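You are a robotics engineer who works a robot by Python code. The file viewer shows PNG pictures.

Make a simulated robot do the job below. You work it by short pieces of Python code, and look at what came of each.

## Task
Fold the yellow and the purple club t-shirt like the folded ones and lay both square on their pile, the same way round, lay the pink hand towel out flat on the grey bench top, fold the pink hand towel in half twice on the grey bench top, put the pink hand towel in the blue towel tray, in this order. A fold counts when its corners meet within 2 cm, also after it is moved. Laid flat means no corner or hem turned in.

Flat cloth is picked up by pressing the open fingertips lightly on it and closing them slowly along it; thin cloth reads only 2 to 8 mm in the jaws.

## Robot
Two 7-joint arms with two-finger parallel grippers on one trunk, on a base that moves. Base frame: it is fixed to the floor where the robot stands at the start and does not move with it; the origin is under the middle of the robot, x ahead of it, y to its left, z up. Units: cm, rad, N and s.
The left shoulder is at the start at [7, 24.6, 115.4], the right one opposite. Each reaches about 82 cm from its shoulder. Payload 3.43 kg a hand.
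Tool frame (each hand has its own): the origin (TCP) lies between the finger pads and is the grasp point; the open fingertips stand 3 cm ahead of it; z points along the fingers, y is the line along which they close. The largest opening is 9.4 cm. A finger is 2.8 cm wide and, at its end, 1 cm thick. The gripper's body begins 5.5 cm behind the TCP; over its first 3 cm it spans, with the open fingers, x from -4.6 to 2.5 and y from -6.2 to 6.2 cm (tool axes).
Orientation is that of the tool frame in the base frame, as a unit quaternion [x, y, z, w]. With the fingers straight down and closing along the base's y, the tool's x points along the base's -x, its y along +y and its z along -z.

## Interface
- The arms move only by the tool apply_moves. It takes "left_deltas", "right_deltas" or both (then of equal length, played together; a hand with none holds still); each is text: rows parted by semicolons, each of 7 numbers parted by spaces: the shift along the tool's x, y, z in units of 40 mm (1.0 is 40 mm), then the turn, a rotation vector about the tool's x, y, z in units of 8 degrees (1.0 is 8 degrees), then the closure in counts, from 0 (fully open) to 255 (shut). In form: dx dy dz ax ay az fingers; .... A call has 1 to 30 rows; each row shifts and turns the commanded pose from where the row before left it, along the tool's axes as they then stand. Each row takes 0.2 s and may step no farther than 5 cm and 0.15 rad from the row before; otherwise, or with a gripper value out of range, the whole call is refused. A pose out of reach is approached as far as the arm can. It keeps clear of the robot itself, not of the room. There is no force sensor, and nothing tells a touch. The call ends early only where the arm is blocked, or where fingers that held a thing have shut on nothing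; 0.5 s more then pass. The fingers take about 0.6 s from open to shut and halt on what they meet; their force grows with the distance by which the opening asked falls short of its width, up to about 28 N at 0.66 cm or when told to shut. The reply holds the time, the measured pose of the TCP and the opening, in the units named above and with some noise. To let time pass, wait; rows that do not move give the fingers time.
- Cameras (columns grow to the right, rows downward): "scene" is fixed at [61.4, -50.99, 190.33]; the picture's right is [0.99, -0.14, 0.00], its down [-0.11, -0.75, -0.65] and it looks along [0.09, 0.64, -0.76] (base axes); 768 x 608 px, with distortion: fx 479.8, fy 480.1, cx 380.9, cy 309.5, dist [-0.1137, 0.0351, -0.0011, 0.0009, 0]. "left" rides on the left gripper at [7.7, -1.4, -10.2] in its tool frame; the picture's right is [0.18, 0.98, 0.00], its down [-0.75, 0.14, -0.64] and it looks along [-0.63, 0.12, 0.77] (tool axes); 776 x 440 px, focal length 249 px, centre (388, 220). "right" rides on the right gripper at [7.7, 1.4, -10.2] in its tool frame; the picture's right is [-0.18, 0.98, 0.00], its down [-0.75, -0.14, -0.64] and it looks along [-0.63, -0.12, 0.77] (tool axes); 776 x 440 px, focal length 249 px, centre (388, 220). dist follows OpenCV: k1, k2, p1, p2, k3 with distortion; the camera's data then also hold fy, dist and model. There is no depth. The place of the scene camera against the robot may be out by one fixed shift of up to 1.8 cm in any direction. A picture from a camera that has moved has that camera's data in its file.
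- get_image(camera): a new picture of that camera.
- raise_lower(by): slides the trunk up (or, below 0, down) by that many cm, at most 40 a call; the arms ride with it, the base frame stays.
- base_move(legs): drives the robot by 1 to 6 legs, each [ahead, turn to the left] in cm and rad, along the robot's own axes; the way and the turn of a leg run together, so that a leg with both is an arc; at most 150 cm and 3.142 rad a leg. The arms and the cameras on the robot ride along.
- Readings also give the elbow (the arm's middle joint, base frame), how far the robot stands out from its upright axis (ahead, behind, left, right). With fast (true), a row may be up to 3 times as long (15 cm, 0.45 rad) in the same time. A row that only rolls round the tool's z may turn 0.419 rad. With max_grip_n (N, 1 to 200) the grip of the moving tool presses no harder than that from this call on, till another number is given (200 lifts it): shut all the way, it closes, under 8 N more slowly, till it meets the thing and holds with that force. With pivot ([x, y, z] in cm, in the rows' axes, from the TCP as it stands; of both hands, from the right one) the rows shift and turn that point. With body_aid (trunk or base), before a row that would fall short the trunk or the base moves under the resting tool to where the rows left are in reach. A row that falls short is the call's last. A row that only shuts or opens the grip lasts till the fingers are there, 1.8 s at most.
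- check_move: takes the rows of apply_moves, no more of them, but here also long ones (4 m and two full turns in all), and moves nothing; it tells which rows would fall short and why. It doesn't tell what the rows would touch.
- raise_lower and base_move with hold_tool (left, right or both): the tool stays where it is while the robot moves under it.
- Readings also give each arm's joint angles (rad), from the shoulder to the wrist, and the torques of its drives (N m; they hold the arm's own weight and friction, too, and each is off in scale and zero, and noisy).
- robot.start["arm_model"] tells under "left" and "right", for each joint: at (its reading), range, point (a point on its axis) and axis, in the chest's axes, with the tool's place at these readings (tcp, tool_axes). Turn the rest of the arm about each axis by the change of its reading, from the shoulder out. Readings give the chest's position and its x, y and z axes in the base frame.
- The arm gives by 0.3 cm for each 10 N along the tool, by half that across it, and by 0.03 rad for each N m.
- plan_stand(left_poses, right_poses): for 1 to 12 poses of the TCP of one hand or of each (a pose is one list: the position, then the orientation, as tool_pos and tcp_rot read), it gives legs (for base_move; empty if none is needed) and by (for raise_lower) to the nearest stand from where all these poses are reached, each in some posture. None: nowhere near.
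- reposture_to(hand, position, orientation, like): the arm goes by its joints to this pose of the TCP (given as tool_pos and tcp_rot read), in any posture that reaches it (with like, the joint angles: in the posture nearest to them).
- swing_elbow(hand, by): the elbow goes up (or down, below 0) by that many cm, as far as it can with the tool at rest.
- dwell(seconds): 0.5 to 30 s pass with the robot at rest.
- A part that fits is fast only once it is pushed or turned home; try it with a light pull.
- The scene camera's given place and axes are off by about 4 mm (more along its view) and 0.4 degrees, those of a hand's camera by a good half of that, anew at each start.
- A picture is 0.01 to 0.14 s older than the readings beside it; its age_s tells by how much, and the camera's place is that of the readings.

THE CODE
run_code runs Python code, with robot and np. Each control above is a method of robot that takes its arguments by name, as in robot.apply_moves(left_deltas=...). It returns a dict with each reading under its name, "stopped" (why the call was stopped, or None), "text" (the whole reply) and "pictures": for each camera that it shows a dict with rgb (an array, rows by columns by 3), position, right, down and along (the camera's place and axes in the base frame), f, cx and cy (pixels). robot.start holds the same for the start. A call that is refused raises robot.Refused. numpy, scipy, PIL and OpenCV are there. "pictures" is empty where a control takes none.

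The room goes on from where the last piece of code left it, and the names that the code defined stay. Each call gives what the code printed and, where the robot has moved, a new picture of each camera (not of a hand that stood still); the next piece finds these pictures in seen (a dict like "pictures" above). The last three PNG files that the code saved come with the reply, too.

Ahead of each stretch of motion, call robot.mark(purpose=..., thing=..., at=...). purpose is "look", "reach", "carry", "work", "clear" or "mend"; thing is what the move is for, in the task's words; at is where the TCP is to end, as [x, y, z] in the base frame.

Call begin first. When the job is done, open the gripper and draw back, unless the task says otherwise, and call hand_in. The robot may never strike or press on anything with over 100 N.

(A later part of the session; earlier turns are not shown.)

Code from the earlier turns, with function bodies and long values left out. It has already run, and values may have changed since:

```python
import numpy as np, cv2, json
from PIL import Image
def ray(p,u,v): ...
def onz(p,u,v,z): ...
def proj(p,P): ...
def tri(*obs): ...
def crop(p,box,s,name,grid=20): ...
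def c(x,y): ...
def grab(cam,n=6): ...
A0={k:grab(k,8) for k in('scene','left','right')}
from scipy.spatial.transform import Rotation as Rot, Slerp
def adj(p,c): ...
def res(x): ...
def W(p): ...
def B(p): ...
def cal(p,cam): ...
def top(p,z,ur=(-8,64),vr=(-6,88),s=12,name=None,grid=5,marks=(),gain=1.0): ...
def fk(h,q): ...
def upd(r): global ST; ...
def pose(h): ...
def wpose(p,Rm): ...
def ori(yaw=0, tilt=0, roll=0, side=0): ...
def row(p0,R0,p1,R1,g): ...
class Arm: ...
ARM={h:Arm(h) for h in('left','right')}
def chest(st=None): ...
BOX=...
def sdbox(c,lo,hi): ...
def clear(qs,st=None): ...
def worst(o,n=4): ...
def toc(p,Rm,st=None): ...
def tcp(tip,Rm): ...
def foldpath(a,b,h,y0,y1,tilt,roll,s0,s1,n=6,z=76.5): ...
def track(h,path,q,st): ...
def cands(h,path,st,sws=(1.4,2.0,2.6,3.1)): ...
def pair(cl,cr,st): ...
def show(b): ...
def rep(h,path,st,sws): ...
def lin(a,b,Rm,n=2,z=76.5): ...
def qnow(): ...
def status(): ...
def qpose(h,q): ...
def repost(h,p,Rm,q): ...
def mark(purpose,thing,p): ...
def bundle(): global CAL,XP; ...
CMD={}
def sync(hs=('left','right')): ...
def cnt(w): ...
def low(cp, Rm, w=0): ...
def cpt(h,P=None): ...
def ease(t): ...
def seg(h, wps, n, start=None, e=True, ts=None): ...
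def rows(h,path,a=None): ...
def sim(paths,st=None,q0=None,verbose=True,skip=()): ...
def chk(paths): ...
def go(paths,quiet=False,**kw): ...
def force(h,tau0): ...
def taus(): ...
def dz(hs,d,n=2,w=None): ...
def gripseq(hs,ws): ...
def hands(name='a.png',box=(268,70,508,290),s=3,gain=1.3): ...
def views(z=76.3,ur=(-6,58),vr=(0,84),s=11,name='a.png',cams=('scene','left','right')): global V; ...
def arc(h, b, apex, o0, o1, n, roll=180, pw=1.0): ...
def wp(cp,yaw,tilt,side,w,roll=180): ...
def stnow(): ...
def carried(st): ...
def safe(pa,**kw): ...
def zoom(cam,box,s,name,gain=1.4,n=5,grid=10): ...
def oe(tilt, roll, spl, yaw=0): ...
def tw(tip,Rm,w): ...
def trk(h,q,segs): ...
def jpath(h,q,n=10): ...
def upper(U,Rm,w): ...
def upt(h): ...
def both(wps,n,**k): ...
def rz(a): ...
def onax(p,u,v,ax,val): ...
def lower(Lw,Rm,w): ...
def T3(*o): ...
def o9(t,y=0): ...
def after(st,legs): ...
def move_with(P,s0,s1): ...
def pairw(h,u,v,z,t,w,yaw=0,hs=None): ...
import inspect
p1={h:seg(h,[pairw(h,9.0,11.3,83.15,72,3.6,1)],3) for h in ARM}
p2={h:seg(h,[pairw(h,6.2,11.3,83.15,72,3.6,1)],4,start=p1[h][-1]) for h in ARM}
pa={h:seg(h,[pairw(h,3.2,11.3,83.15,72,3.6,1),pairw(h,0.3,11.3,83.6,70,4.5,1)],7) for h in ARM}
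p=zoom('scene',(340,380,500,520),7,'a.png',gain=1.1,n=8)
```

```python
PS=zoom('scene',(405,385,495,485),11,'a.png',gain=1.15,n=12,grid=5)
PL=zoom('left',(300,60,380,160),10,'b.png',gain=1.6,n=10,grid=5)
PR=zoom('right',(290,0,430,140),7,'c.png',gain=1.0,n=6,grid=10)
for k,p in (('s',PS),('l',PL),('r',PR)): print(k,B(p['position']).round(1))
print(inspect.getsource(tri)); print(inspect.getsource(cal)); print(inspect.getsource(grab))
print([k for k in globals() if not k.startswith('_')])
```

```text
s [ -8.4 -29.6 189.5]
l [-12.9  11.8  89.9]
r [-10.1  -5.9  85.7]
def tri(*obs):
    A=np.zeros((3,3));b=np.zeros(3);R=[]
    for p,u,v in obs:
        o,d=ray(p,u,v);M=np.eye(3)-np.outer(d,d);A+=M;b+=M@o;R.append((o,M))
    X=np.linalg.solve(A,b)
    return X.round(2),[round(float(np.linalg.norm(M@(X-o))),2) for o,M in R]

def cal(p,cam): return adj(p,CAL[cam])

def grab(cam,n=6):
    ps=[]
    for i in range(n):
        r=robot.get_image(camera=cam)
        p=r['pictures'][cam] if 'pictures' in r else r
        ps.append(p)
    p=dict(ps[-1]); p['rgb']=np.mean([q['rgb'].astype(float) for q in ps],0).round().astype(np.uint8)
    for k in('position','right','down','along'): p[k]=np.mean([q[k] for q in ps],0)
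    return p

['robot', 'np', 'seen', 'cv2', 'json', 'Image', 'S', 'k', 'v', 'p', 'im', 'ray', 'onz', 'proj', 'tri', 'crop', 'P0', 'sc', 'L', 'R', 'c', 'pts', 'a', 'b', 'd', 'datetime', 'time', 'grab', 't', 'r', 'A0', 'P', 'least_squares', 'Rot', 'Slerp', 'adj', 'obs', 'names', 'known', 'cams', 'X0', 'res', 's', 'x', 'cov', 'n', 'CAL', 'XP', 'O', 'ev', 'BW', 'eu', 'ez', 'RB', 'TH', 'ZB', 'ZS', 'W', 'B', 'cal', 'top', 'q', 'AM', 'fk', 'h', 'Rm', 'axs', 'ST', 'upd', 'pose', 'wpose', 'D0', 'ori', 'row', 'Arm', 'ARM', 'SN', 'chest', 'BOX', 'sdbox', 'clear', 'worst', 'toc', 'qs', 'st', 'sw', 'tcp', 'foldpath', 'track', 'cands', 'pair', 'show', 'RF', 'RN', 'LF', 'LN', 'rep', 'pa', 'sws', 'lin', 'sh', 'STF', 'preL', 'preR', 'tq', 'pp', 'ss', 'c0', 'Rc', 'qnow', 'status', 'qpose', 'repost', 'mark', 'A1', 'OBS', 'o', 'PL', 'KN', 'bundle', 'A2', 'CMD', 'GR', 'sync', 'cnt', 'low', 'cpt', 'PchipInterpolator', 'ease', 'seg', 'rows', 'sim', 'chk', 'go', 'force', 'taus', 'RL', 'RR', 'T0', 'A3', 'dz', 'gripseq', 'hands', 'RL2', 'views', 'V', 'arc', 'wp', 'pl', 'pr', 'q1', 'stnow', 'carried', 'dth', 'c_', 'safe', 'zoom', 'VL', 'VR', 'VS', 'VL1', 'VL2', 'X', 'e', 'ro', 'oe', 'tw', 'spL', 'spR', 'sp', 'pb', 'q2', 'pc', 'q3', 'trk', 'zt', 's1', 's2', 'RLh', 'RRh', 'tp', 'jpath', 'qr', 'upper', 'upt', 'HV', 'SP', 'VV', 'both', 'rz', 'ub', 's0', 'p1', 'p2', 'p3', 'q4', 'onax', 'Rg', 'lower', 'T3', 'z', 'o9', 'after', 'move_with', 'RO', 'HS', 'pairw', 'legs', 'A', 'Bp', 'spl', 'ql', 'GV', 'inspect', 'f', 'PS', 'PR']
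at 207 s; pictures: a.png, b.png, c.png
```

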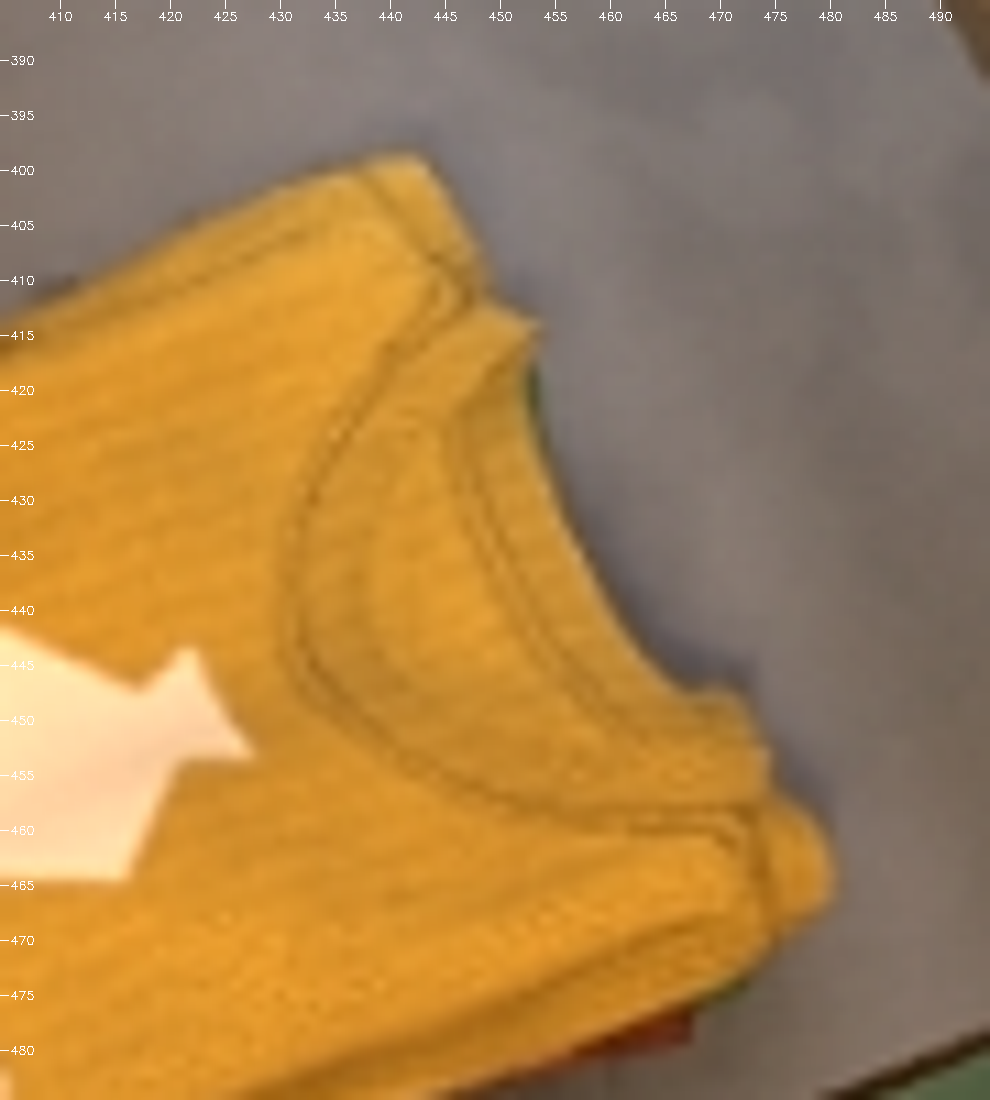

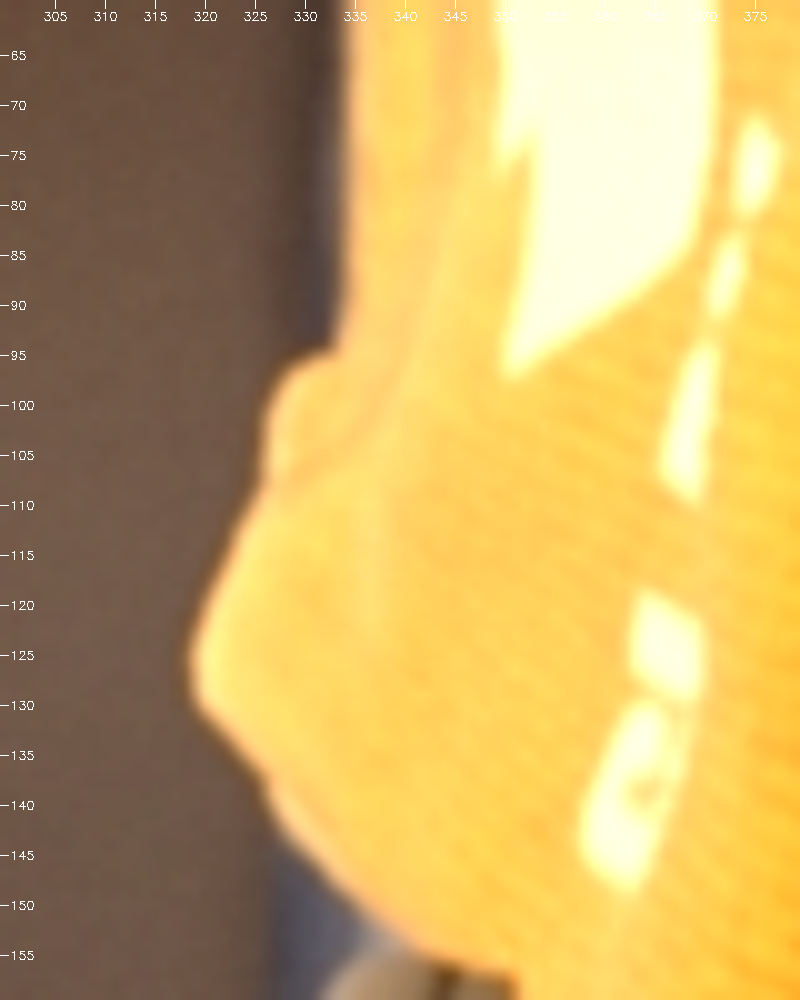

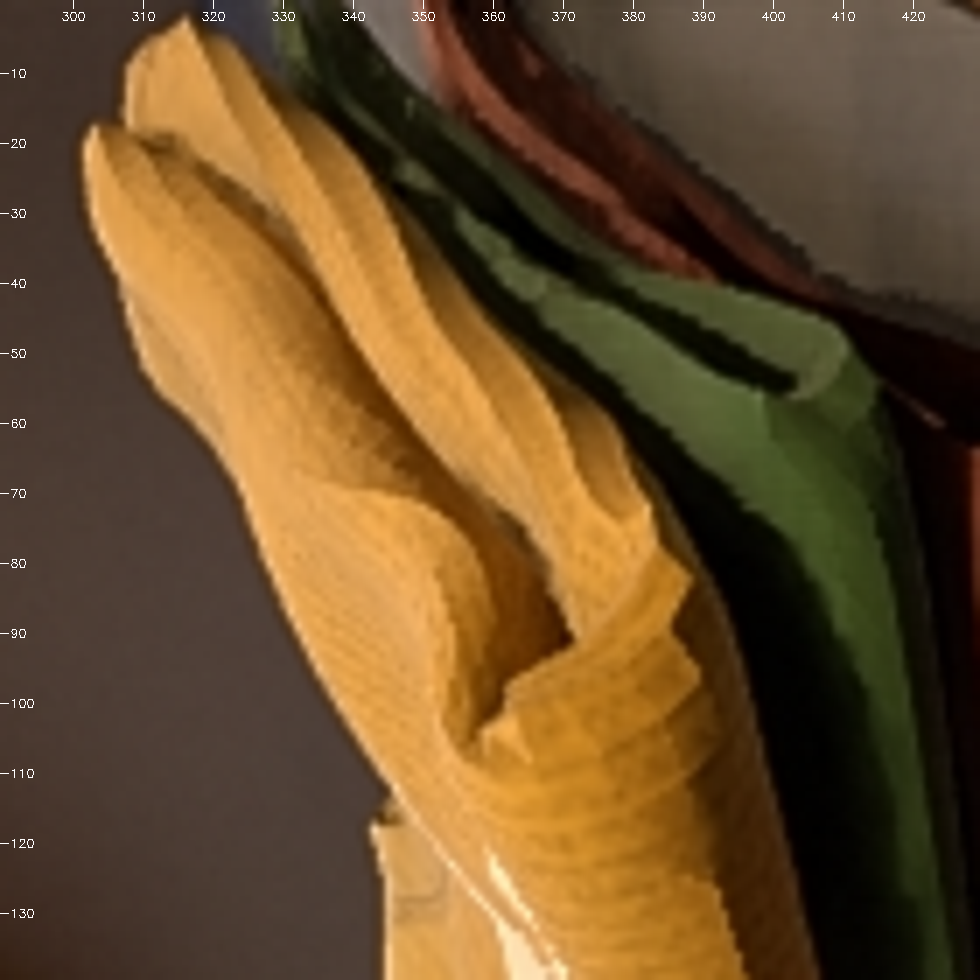

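```python
print('R shoulder',T3((PS,471,467.5),(PR,303,18)))
print('R hem',T3((PS,479.5,466),(PR,316,3)))
print('R hem inner',T3((PS,479,459.5),(PR,308,9)))
print('L neck tip',T3((PS,453,414),(PR,343,116)), T3((PS,453,414),(PL,329,96)))
print('L shoulder',T3((PS,437,404.5),(PL,319,127)))
print('L hem',T3((PS,442,399),(PL,326,139)))
for z in (80,81,82,83,84): print(z,[B(onz(PS,*x,z)).round(1)[:2].tolist() for x in [(442,399),(437,404.5),(471,467.5),(479.5,466),(474,471)]])
pa_=cal(A0['scene'],'scene') if isinstance(A0,dict) and 'scene' in A0 else None
print(type(A0), A0.keys() if isinstance(A0,dict) else '')
a=top(pa_,79.3,(-2,32),(-4,28),28,'a.png',gain=1.3) if pa_ else None
```

```text
R shoulder (array([25.7,  2.7, 82.7]), [0.11, 0.11])
R hem (array([28.5,  2.7, 80.4]), [0.12, 0.12])
R hem inner (array([28.8,  3.5, 81.6]), [0.51, 0.51])
L neck tip (array([28.2, 16.9, 82. ]), [0.05, 0.05]) (array([28.1, 16.4, 82.3]), [0.33, 0.33])
L shoulder (array([25. , 20. , 83.9]), [0.04, 0.04])
L hem (array([27.4, 22. , 82.2]), [0.28, 0.28])
80 [[28.1, 22.7], [26.2, 21.7], [26.6, 3.4], [28.7, 3.0], [26.9, 2.4]]
81 [[27.8, 22.3], [25.9, 21.3], [26.3, 3.1], [28.3, 2.7], [26.5, 2.1]]
82 [[27.5, 21.8], [25.6, 20.8], [26.0, 2.8], [28.0, 2.4], [26.2, 1.8]]
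83 [[27.1, 21.3], [25.3, 20.3], [25.6, 2.5], [27.6, 2.1], [25.9, 1.5]]
84 [[26.8, 20.8], [25.0, 19.9], [25.3, 2.2], [27.3, 1.8], [25.6, 1.2]]
<class 'dict'> dict_keys(['scene', 'left', 'right'])
at 207 s; pictures: a.png
```

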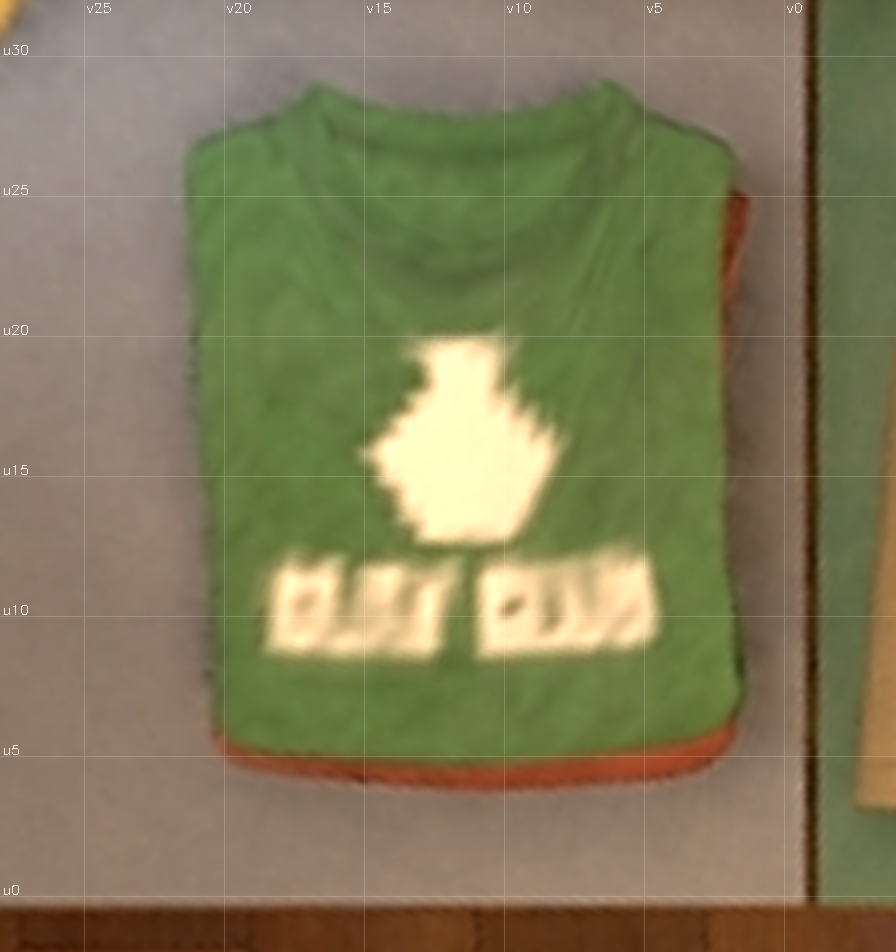

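```python
BOX['pile']=([4,1.5,70],[29,22,83])
for h in ARM: print(h,ARM[h].lo.round(2),ARM[h].hi.round(2))
s0=stnow(); s1=after(s0,[[13,0]]); print(s0,s1)
for rl in (0,-180):
  for t in (25,40):
    goal={'left':wp([24.5,19.5,92],-8,t,0,3.5,roll=rl),'right':wp([24.5,3.2,92],8,t,0,3.5,roll=rl)}
    pre={h:move_with(goal[h],s1,s0) for h in ARM}
    pa={h:seg(h,[pre[h]],16) for h in ARM}
    print('roll',rl,'tilt',t); q1=sim(pa)
    pb={h:seg(h,[(goal[h][0]-[0,0,10],goal[h][1],3.5)],5,start=goal[h]) for h in ARM}
    sim(pb,s1,q1,skip=('pile',))
```

```text
left [-1.15 -0.4  -2.57  0.03 -2.86 -2.86 -3.  ] [2.97 2.57 2.57 2.51 2.86 2.86 3.  ]
right [-1.15 -0.4  -2.57  0.03 -2.86 -2.86 -3.  ] [2.97 2.57 2.57 2.51 2.86 2.86 3.  ]
(np.float64(-47.2419881546375), np.float64(34.64467528080182), np.float64(-16.058536701442065), np.float64(111.24)) (np.float64(-34.74925352163019), np.float64(31.048624476202455), np.float64(-16.058536701442065), np.float64(111.24))
roll 0 tilt 25
sim 16 err {'left': 0, 'right': 0} lim {'left': (0.22, 2), 'right': (0.15, 3)} step {'left': [1.6, 0.145], 'right': [1.5, 0.144]} 
    [('arms', 2.4, 'cam/box@1'), ('l:pile', 8.4, 'body+@5'), ('r:pile', 9.0, 'body+@6'), ('l:bench', 10.4, 'body+@1'), ('r:bench', 10.5, 'body+@0')] 
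    {'left': [2.16, 0.18, 0.84, 1.51, 1.5, 1.11, -2.12], 'right': [1.05, 0.32, 2.39, 1.41, 0.14, 1.97, 2.75]}
sim 5 err {'left': 0, 'right': 0} lim {'left': (0.52, 2), 'right': (0.15, 3)} step {'left': [2.6, 0], 'right': [2.6, 0]} 
    [('r:shelf', 3.9, 'box@0'), ('l:shelf', 3.9, 'box@0'), ('arms', 4.4, 'body-/body+@2'), ('r:tray', 5.3, 'box@0'), ('l:tray', 5.3, 'box@0')] 
    {'left': [1.98, 0.12, 0.76, 1.47, 1.38, 0.95, -1.92], 'right': [0.86, 0.29, 2.42, 1.36, 0.11, 1.75, 2.8]}
roll 0 tilt 40
sim 16 err {'left': 0, 'right': 0} lim {'left': (0.22, 2), 'right': (0.07, 3)} step {'left': [1.5, 0.139], 'right': [1.4, 0.136]} 
    [('arms', 2.4, 'cam/box@1'), ('l:pile', 8.5, 'body+@5'), ('r:pile', 8.9, 'body+@6'), ('l:bench', 10.4, 'body+@1'), ('r:bench', 10.5, 'body+@0')] 
    {'left': [2.26, 0.13, 0.75, 1.71, 1.15, 1.0, -1.65], 'right': [0.85, 0.4, 2.49, 1.66, 0.14, 1.7, 2.91]}
sim 5 err {'left': 0, 'right': 0} lim {'left': (0.45, 2), 'right': (0.06, 3)} step {'left': [2.6, 0], 'right': [2.6, 0]} 
    [('arms', 5.2, 'body-/body+@1'), ('l:shelf', 7.7, 'box@0'), ('r:shelf', 7.7, 'box@0'), ('l:tray', 9.1, 'box@0'), ('r:tray', 9.1, 'box@0')] 
    {'left': [2.05, 0.05, 0.66, 1.65, 0.94, 0.93, -1.41], 'right': [0.65, 0.37, 2.5, 1.59, 0.11, 1.46, 2.94]}
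roll -180 tilt 25
sim 16 err {'left': 0, 'right': 0} lim {'left': (0.22, 2), 'right': (0.22, 3)} step {'left': [1.6, 0.139], 'right': [1.5, 0.141]} 
    [('arms', 2.8, 'cam/box@0'), ('r:pile', 8.1, 'body+@6'), ('l:pile', 8.9, 'body+@6'), ('r:bench', 10.4, 'body+@1'), ('l:bench', 10.5, 'body+@0')] 
    {'left': [1.54, 0.39, 1.64, 1.51, 0.56, 1.8, 0.7], 'right': [1.71, 0.54, 1.41, 1.41, 1.13, 1.31, 0.12]}
sim 5 err {'left': 0, 'right': 0} lim {'left': (0.78, 2), 'right': (0.91, 2)} step {'left': [2.6, 0], 'right': [2.6, 0]} 
    [('r:shelf', -0.3, 'cam@0'), ('l:shelf', -0.3, 'cam@0'), ('r:tray', 1.4, 'cam@0'), ('l:tray', 1.4, 'cam@0'), ('arms', 5.0, 'body+/body-@4')] 
    {'left': [1.36, 0.38, 1.59, 1.47, 0.47, 1.63, 0.81], 'right': [1.53, 0.51, 1.37, 1.36, 1.06, 1.13, 0.21]}
roll -180 tilt 40
sim 16 err {'left': 0, 'right': 0} lim {'left': (0.22, 2), 'right': (0.2, 3)} step {'left': [1.5, 0.132], 'right': [1.4, 0.136]} 
    [('arms', 2.8, 'cam/box@0'), ('r:pile', 8.1, 'body+@6'), ('l:pile', 8.7, 'body+@6'), ('r:bench', 10.4, 'body+@2'), ('l:bench', 10.5, 'body+@0')] 
    {'left': [1.55, 0.45, 1.55, 1.71, 0.32, 1.74, 0.92], 'right': [1.6, 0.71, 1.49, 1.66, 0.88, 1.09, 0.39]}
sim 5 err {'left': 0, 'right': 0} lim {'left': (0.8, 4), 'right': (0.86, 4)} step {'left': [2.6, 0], 'right': [2.6, 0]} 
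    [('l:shelf', 3.6, 'cam@0'), ('r:shelf', 3.6, 'cam@0'), ('l:tray', 4.9, 'cam@0'), ('r:tray', 4.9, 'cam@0'), ('arms', 5.6, 'body+/body-@4')] 
    {'left': [1.37, 0.42, 1.48, 1.65, 0.19, 1.59, 1.06], 'right': [1.42, 0.67, 1.44, 1.59, 0.74, 0.91, 0.52]}
at 207 s; pictures: none, as the robot has not moved
```

```python
goal={'left':wp([22.5,19.6,89],-8,40,0,3.4,roll=-180),'right':wp([22.5,3.2,89],8,40,0,3.4,roll=-180)}
pre={h:move_with(goal[h],s1,s0) for h in ARM}
pa={}
for h in ARM:
    R0=CMD[h][1]; Rmid=Slerp([0,1],Rot.from_matrix([R0,pre[h][1]]))(0.35).as_matrix()
    via=tw([1.5,18.8 if h=='left' else 5.2,89],Rmid,3.8)
    pa[h]=seg(h,[via,pre[h]],17,ts=[0,.35,1])
sim(pa)
print([ (p+3*R_[:,2]).round(1).tolist() for p,R_,w in pa['right'][::3]])
mark('reach','yellow club t-shirt',goal['right'][0])
r=safe(pa)
if r and not r['stopped']:
    upd(robot.base_move(legs=[[13,0]])); upd(robot.dwell(seconds=0.5)); sync(); status()
    V={k:cal(grab(k,5),k) for k in('scene','left','right')}
    crop(V['left'],(240,20,560,240),4,'a.png',10); crop(V['right'],(220,20,540,240),4,'b.png',10)
```

```text
sim 17 err {'left': 0, 'right': 0} lim {'left': (0.21, 2), 'right': (0.19, 3)} step {'left': [1.4, 0.124], 'right': [1.3, 0.128]} 
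    [('arms', 2.7, 'cam/box@0'), ('r:bench', 10.9, 'body+@0'), ('r:pile', 10.9, 'body+@12'), ('l:bench', 11.0, 'body+@0'), ('l:pile', 11.2, 'body+@13')] 
    {'left': [1.48, 0.45, 1.55, 1.77, 0.23, 1.76, 0.97], 'right': [1.43, 0.76, 1.61, 1.74, 0.73, 1.13, 0.4]}
[[0.4, 5.2, 84.2], [0.7, 5.2, 87.0], [1.7, 5.2, 89.1], [4.0, 5.5, 89.7], [7.5, 6.2, 89.9], [10.5, 6.8, 89.9]]
err {'left': ([-0.04, -0.04, -0.04], 0.003), 'right': ([0.05, -0.03, 0.02], 0.004)}
t 210.6 stopped None chest [-47.2  34.7 111.1] -16.1
  left tip [11.04 23.   89.87] z [ 0.64 -0.09 -0.76] grip 3.49 q [1.48 0.45 1.54 1.78 0.23 1.77 0.98] sw 1.69 elb [ -5.  58. 109.]
  right tip [11.13  6.91 89.92] z [ 0.64  0.09 -0.77] grip 3.35 q [1.46 0.76 1.59 1.74 0.74 1.13 0.41] sw 1.59 elb [-30. -14. 108.]
   [('arms', 5.7, 'body+/body-'), ('l:handle', 11.3, 'elbow'), ('r:pile', 11.4, 'body+'), ('l:pile', 11.5, 'body+'), ('l:frame', 15.7, 'elbow')]
t 212.7 stopped None chest [-34.9  31.2 111.1] -16.0
  left tip [23.33 19.67 89.88] z [ 0.64 -0.09 -0.77] grip 3.49 q [1.48 0.45 1.54 1.78 0.24 1.77 0.97] sw 1.69 elb [  7.  55. 109.]
  right tip [23.43  3.54 89.89] z [ 0.64  0.09 -0.77] grip 3.35 q [1.46 0.76 1.59 1.74 0.74 1.13 0.41] sw 1.59 elb [-18. -18. 108.]
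   [('arms', 5.7, 'body+/body-'), ('r:shelf', 6.1, 'cam'), ('l:shelf', 6.2, 'cam'), ('r:tray', 7.5, 'cam'), ('l:tray', 7.6, 'cam')]
at 213 s; pictures: scene, right, left, a.png, b.png
```

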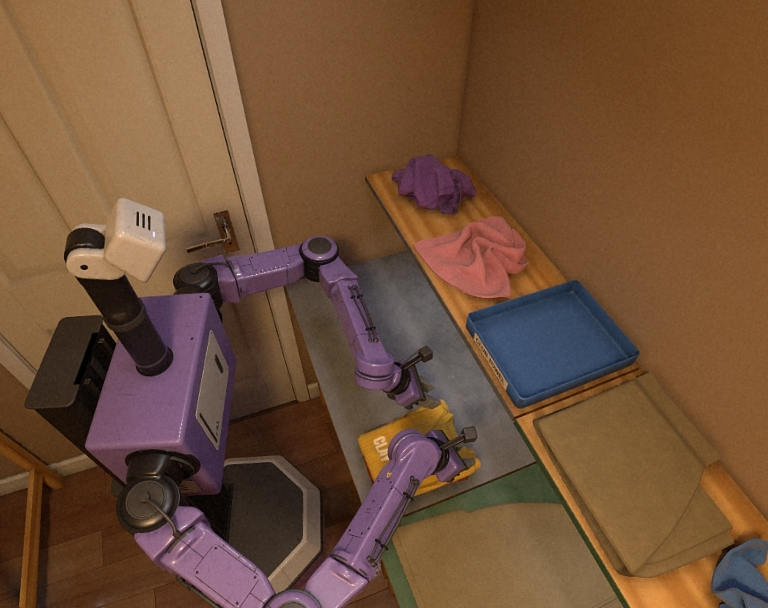

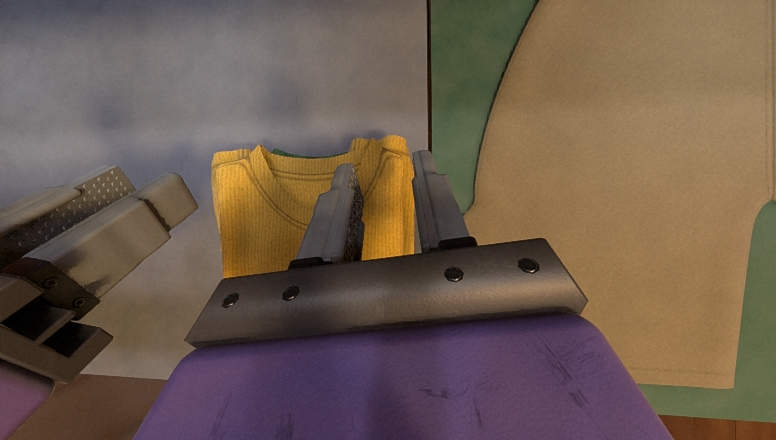

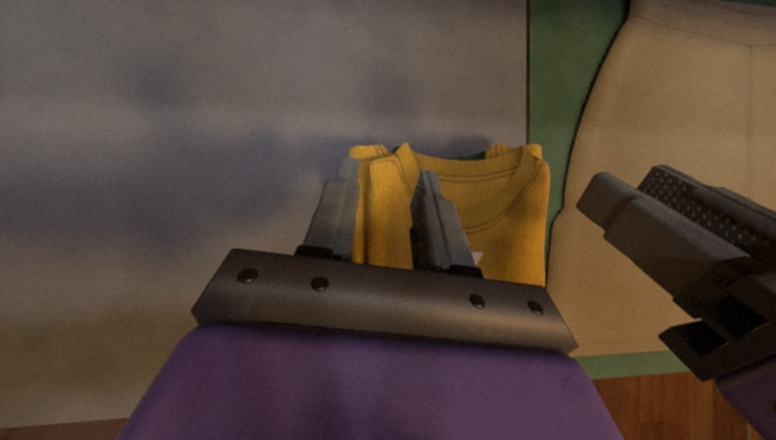

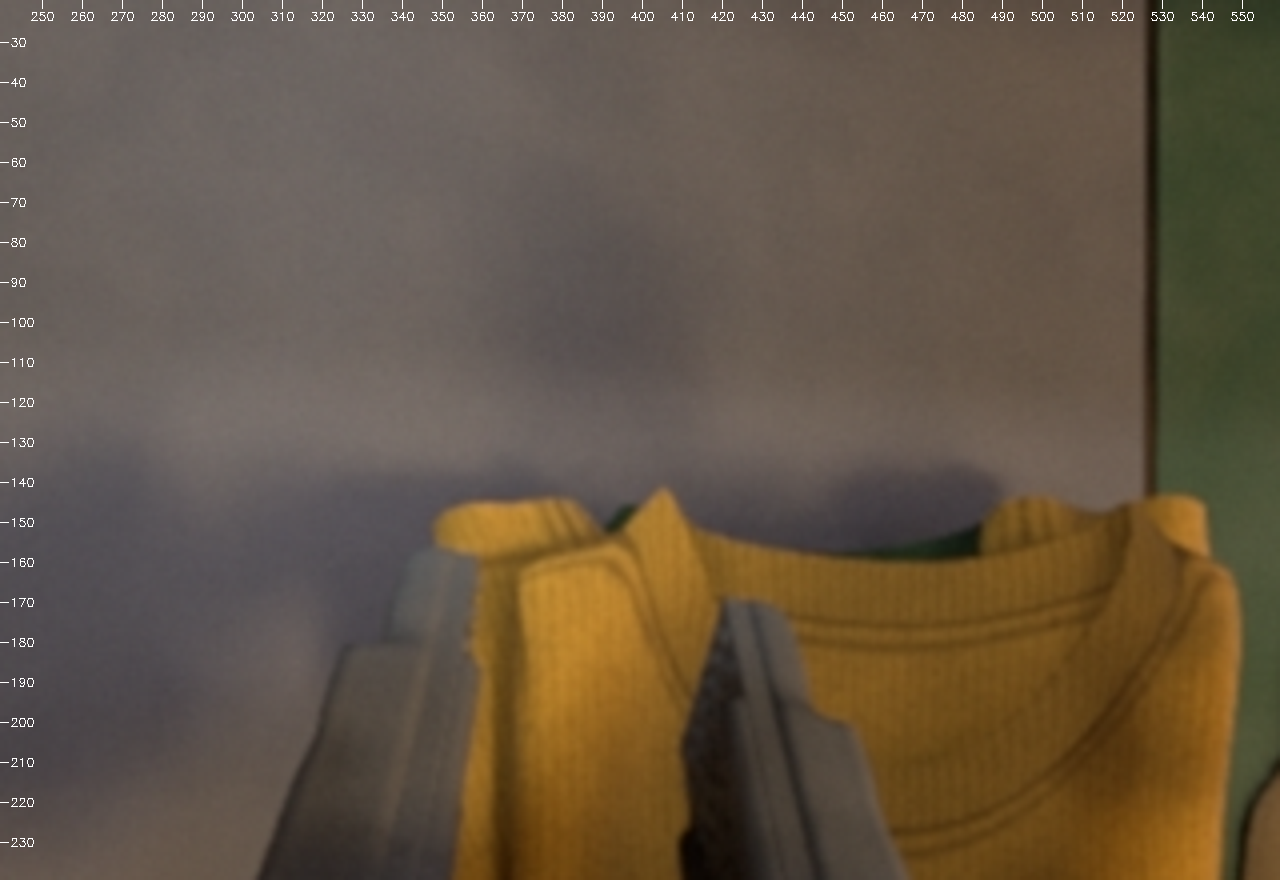

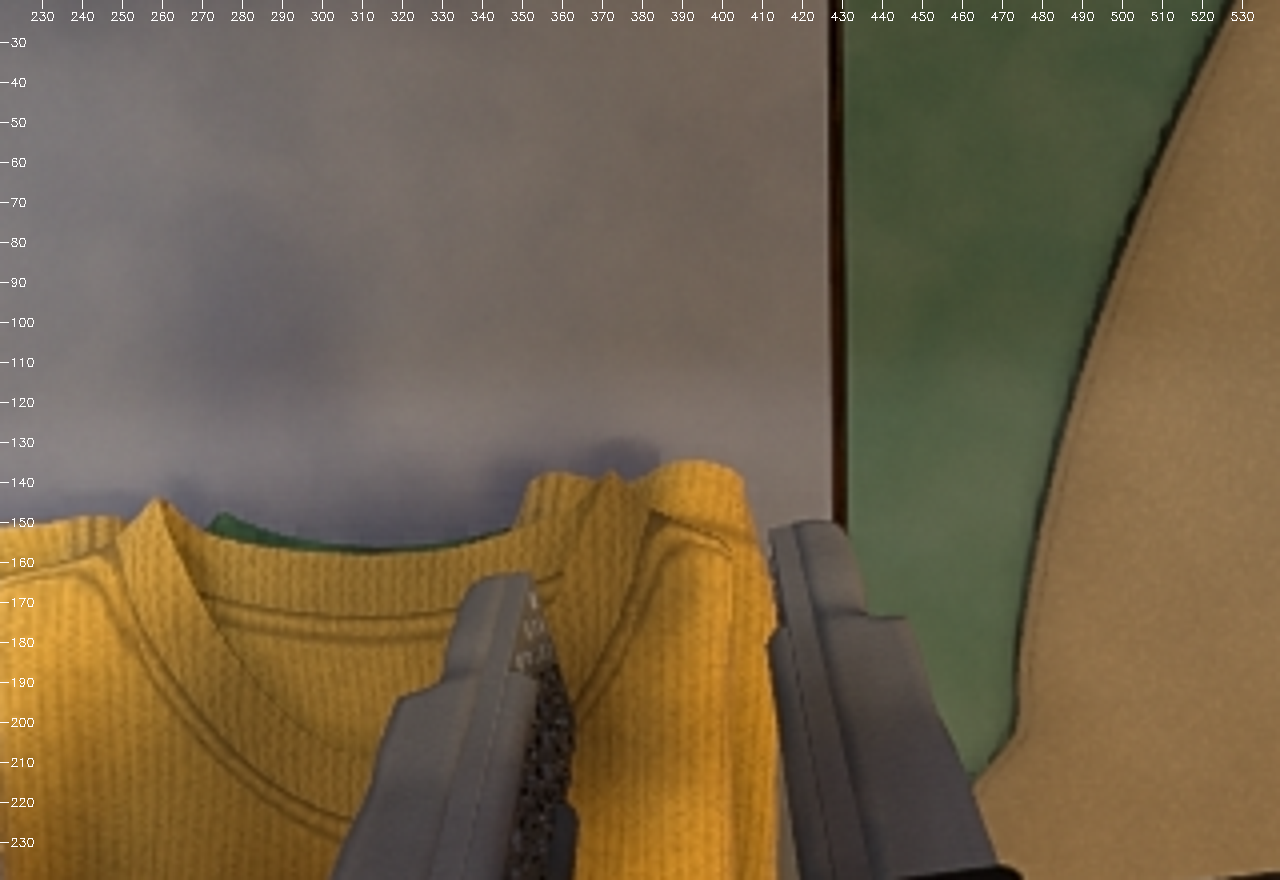

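```python
VL=zoom('left',(335,125,565,215),6,'a.png',gain=1.9,n=16,grid=10)
VR=zoom('right',(200,120,430,210),6,'b.png',gain=1.4,n=8,grid=10)
print(B(VL['position']).round(1),B(VR['position']).round(1))
for nme,a,b in [('L neck tip',(405.5,141.5),(259,144)),('L flap end',(381,144),(248,148.5)),('L hem corner',(352,148),(214,153)),('R flap end',(487,144.5),(354,138)),('R neck tip',(524,145),(372,137.5)),('R hem corner',(540,145),(404,137)),('L shoulder',(370,163),(217,165)),('R shoulder',(546,161),(401,156))]:
    print(nme,T3((VL,*a),(VR,*b)))
```

```text
[ 21.   21.3 105.1] [ 21.1   1.5 105. ]
L neck tip (array([28.4, 16.8, 81.8]), [0.05, 0.05])
L flap end (array([28.5, 19.1, 80.4]), [0.01, 0.01])
L hem corner (array([27.7, 21.9, 81.6]), [0.09, 0.09])
R flap end (array([29.1,  7.7, 80. ]), [0.12, 0.12])
R neck tip (array([28.2,  5.4, 82.7]), [0.05, 0.05])
R hem corner (array([28.7,  2.5, 81.3]), [0.02, 0.02])
L shoulder (array([26.1, 20.3, 83.1]), [0.14, 0.14])
R shoulder (array([26.7,  2.8, 82.4]), [0.09, 0.09])
at 213 s; pictures: a.png, b.png
```

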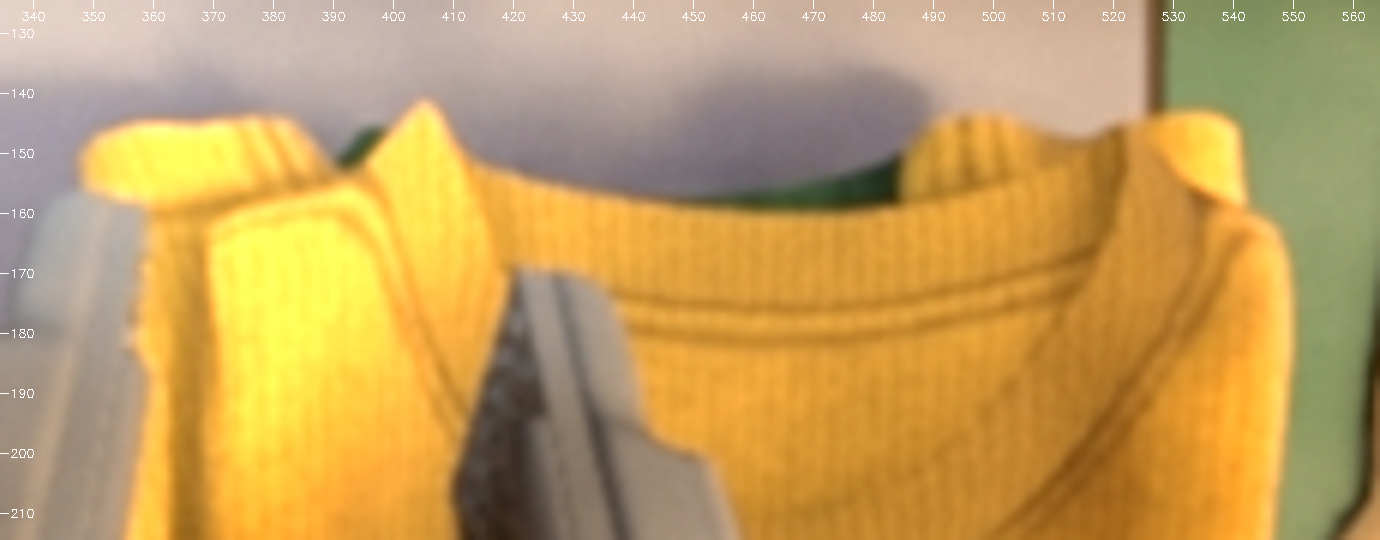

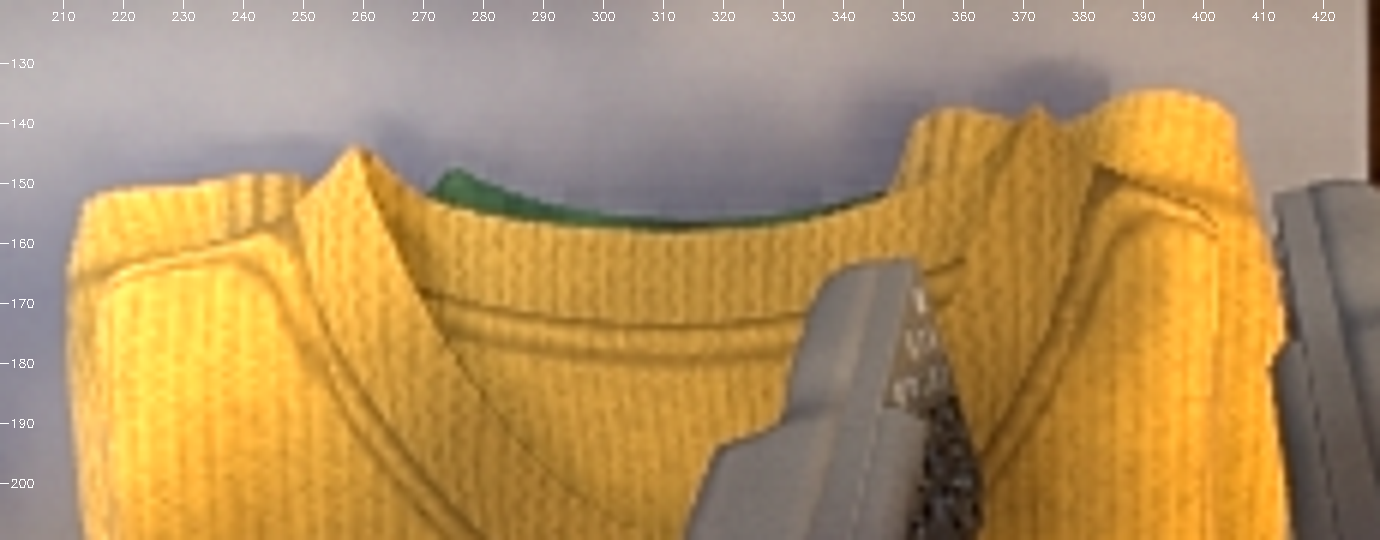

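```python
for nme,pts,v in [('top ridge',[(303,20),(312,28),(322,36),(335,52)],2.7),('groove',[(310,19),(320,24),(330,33),(340,48),(350,62)],3.2),('upper hem ridge',[(315,8),(322,18),(333,31),(345,47)],2.0),('hem groove',[(317,5),(324,14),(335,24),(346,35)],2.2),('hem bottom',[(322,4),(330,12),(340,19),(350,33)],2.2)]:
    print(nme,[onax(PR,*x,1,v).round(1)[[0,2]].tolist() for x in pts])
def hmap(P1,P2,ur,vr,zs,s=12,win=1.6):
    best=None
    for z in zs:
        a=top(P1,z,ur,vr,s,grid=0)[...,0].astype(np.float32); b=top(P2,z,ur,vr,s,grid=0)[...,0].astype(np.float32)
        a=cv2.GaussianBlur(a,(0,0),1); b=cv2.GaussianBlur(b,(0,0),1.4)
        a=a-cv2.GaussianBlur(a,(0,0),s*.7); b=b-cv2.GaussianBlur(b,(0,0),s*.7)
        g=lambda x:cv2.GaussianBlur(x,(0,0),s*win/2); c=g(a*b)/np.sqrt(g(a*a)*g(b*b)+1e-3)
        if best is None: best=c.copy(); Z=np.full_like(c,z)
        m=c>best; best[m]=c[m]; Z[m]=z
    return Z,best
Z,C=hmap(VL,VR,(18,30),(0,24),np.arange(79.5,84.6,.1))
np.set_printoptions(linewidth=220)
print('v ',np.arange(23,0,-1.5))
for u in (28,27,26,25,24,23,22,21): print(u,[('%.1f'%Z[int((30-u)*12),int((24-v)*12)] if C[int((30-u)*12),int((24-v)*12)]>.55 else '  - ') for v in np.arange(23,0,-1.5)])
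a=top(VL,82.5,(14,31),(-1,25),26,grid=1,gain=1.7); b=top(VR,82.5,(14,31),(-1,25),26,grid=1,gain=1.3)
Image.fromarray(np.vstack([a,b])).save('a.png')
```

```text
top ridge [[24.5, 82.9], [21.2, 82.6], [18.2, 82.3], [13.8, 82.2]]
groove [[26.0, 82.0], [23.3, 81.4], [19.9, 81.2], [15.6, 81.4], [12.2, 81.5]]
upper hem ridge [[24.1, 81.3], [20.3, 81.5], [16.1, 81.5], [12.0, 81.6]]
hem groove [[25.7, 80.8], [22.0, 80.9], [18.2, 80.8], [14.8, 80.7]]
hem bottom [[25.4, 80.3], [22.0, 80.2], [19.0, 80.0], [14.9, 80.3]]
v  [23.  21.5 20.  18.5 17.  15.5 14.  12.5 11.   9.5  8.   6.5  5.   3.5  2.   0.5]
28 ['81.6', '81.7', '82.0', '  - ', '82.0', '81.9', '81.0', '80.7', '81.2', '81.1', '80.7', '  - ', '  - ', '81.5', '81.4', '82.3']
27 ['81.6', '81.8', '82.2', '  - ', '82.1', '81.9', '81.0', '81.0', '81.6', '81.8', '  - ', '  - ', '  - ', '81.7', '81.6', '  - ']
26 ['  - ', '  - ', '  - ', '82.3', '82.2', '81.9', '81.6', '81.3', '82.0', '82.2', '82.5', '  - ', '  - ', '  - ', '81.7', '  - ']
25 ['  - ', '  - ', '83.8', '82.5', '  - ', '  - ', '  - ', '81.7', '83.5', '82.6', '  - ', '  - ', '83.0', '82.7', '81.7', '  - ']
24 ['  - ', '  - ', '83.9', '83.9', '  - ', '  - ', '  - ', '81.8', '  - ', '  - ', '  - ', '  - ', '82.9', '81.7', '81.7', '  - ']
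23 ['  - ', '  - ', '83.8', '83.8', '  - ', '  - ', '  - ', '81.9', '  - ', '  - ', '  - ', '83.5', '82.8', '81.5', '81.5', '81.4']
22 ['82.1', '  - ', '83.7', '  - ', '  - ', '  - ', '  - ', '  - ', '  - ', '  - ', '  - ', '83.5', '  - ', '  - ', '81.2', '81.2']
21 ['  - ', '82.0', '  - ', '  - ', '  - ', '  - ', '  - ', '  - ', '  - ', '  - ', '  - ', '  - ', '  - ', '  - ', '81.0', '81.0']
at 213 s; pictures: a.png
```

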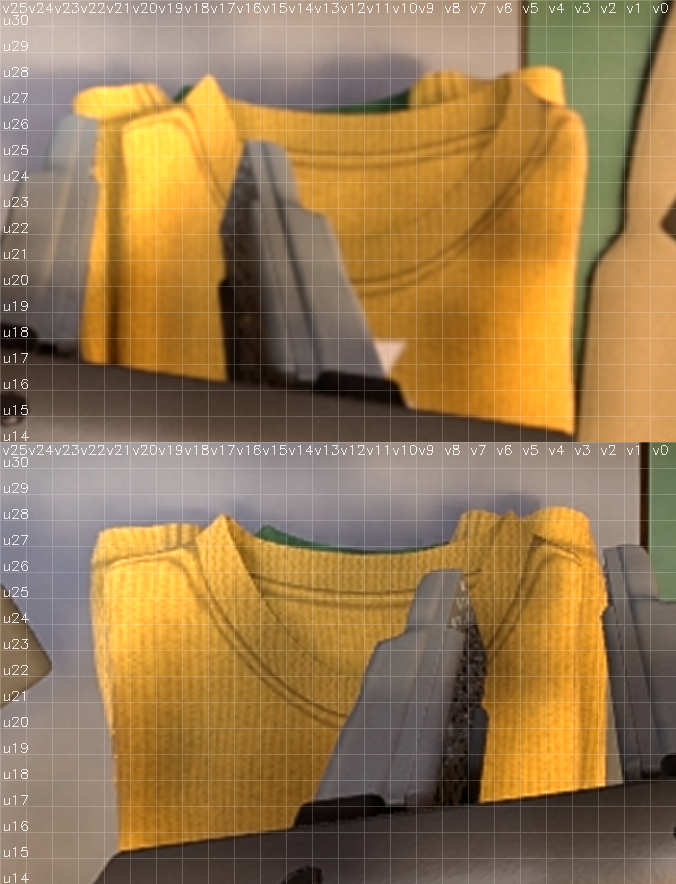

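```python
YW={'left':-8,'right':8}
G0={'left':np.array([23.8,19.1,82.15]),'right':np.array([24.3,4.0,81.65])}
sg={'left':1,'right':-1}
p1={h:seg(h,[wp(G0[h]+[0,0,3],YW[h],33,0,3.8),wp(G0[h],YW[h],30,0,3.8)],7) for h in ARM}
p2={h:[wp(G0[h]-[0,sg[h]*0.8*(3.8-w)/3.2,0],YW[h],30,0,w if w>0.5 else 0) for w in (3.3,2.8,2.3,1.8,1.3,0.8,0.5,0.5)] for h in ARM}
pa={h:p1[h]+p2[h] for h in ARM}
sim(pa,skip=('pile',))
mark('mend','yellow club t-shirt',pa['right'][-1][0])
safe(pa)
hands('a.png',box=(218,60,558,290),s=2.7,gain=1.5)
```

```text
sim 15 err {'left': 0.01, 'right': 0.01} lim {'left': (0.76, 2), 'right': (0.8, 4)} step {'left': [1.3, 0.037], 'right': [1.4, 0.036]} 
    [('arms', 2.4, 'body+/body-@13'), ('r:shelf', 5.0, 'cam@2'), ('l:shelf', 5.1, 'cam@2'), ('r:tray', 6.7, 'cam@2'), ('l:tray', 6.8, 'cam@2')] 
    {'left': [1.36, 0.35, 1.58, 1.51, 0.37, 1.64, 0.89], 'right': [1.4, 0.55, 1.54, 1.46, 0.84, 1.15, 0.29]}
err {'left': ([-0.01, 0.0, 0.04], 0.004), 'right': ([-0.04, -0.05, 0.02], 0.003)}
t 216.2 stopped None chest [-35.   31.2 111.1] -16.0
  left tip [24.99 18.11 82.89] z [ 0.49 -0.07 -0.87] grip 0.43 q [1.36 0.35 1.57 1.51 0.38 1.64 0.89] sw 1.61 elb [  7.  52. 105.]
  right tip [25.47  4.94 82.37] z [ 0.5   0.07 -0.87] grip 0.34 q [1.41 0.56 1.52 1.46 0.85 1.14 0.3 ] sw 1.63 elb [-14. -14. 107.]
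   [('arms', 2.4, 'body+/body-'), ('r:pile', 5.1, 'body-'), ('l:pile', 5.6, 'body-'), ('l:shelf', 7.8, 'cam'), ('r:shelf', 8.2, 'cam')]
at 216 s; pictures: scene, right, left, a.png
```

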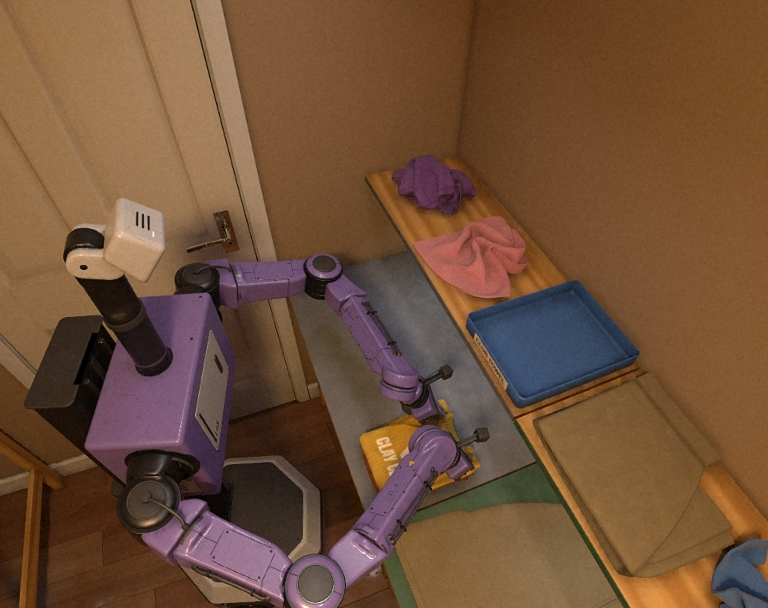

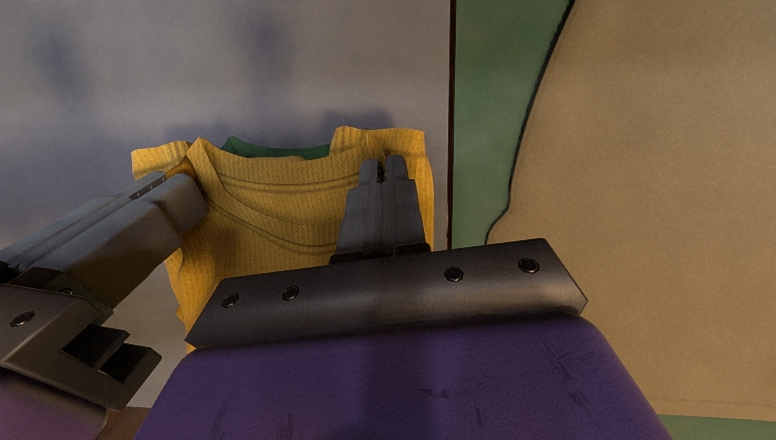

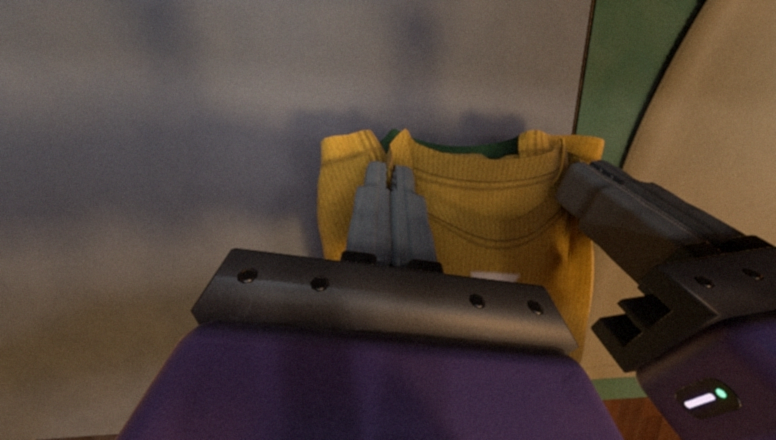

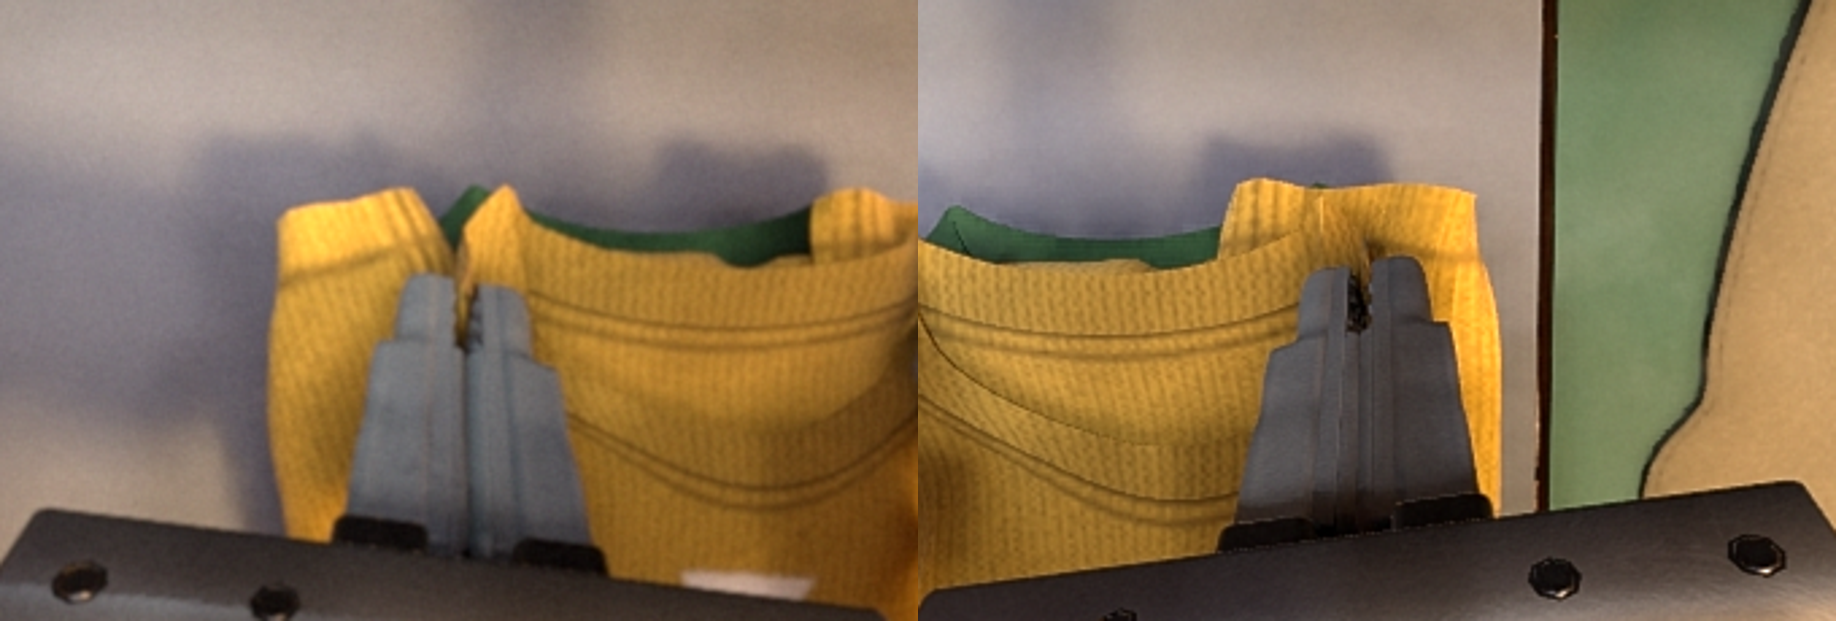

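```python
C0={h:cpt(h,CMD[h]) for h in ARM}; print(C0)
def swing(h,ang,tilt,dr=-0.4,c=(5.0,81.5),dv=0,w=0):
    r=np.hypot(C0[h][0]-c[0],C0[h][2]-c[1])+dr; a=np.radians(ang)
    return wp([c[0]+r*np.cos(a),C0[h][1]+dv,c[1]+r*np.sin(a)],YW[h],tilt,0,w)
pa={h:seg(h,[swing(h,20,30),swing(h,45,26),swing(h,70,18),swing(h,95,12)],18) for h in ARM}
sim(pa,skip=('pile',))
mark('mend','yellow club t-shirt',pa['right'][-1][0])
safe(pa)
hands('a.png',box=(218,0,558,290),s=2.7,gain=1.5)
p=zoom('scene',(340,350,520,520),6,'b.png',gain=1.1,n=6)
```

```text
{'left': array([23.8  , 18.275, 82.15 ]), 'right': array([24.3  ,  4.825, 81.65 ])}
sim 18 err {'left': 0.01, 'right': 0.01} lim {'left': (0.63, 6), 'right': (0.44, 4)} step {'left': [2.1, 0.036], 'right': [2.2, 0.036]} 
    [('arms', 1.5, 'body+/body-@17'), ('r:shelf', 3.4, 'cam@4'), ('l:shelf', 3.9, 'cam@4'), ('r:tray', 4.8, 'cam@5'), ('l:tray', 5.3, 'cam@5')] 
    {'left': [1.69, 0.31, 1.76, 1.87, 0.74, 2.23, 0.9], 'right': [1.88, 0.91, 1.57, 2.08, 1.12, 1.87, 0.16]}
err {'left': ([0.01, -0.01, 0.05], 0.001), 'right': ([-0.06, -0.03, -0.02], 0.006)}
t 220.4 stopped None chest [-35.   31.2 111. ] -16.0
  left tip [  4.76  18.08 100.18] z [ 0.21 -0.03 -0.98] grip 0.43 q [1.7  0.3  1.76 1.87 0.75 2.23 0.89] sw 1.77 elb [  7.  51. 115.]
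  right tip [  4.65   4.99 100.6 ] z [ 0.21  0.03 -0.98] grip 0.34 q [1.88 0.92 1.58 2.08 1.12 1.87 0.17] sw 1.72 elb [-23. -20. 117.]
   [('arms', 1.5, 'body+/body-'), ('l:shelf', 16.1, 'elbow'), ('l:handle', 16.4, 'sh'), ('r:shelf', 17.9, 'cam'), ('l:tray', 18.0, 'cam')]
at 221 s; pictures: scene, right, left, a.png, b.png
```

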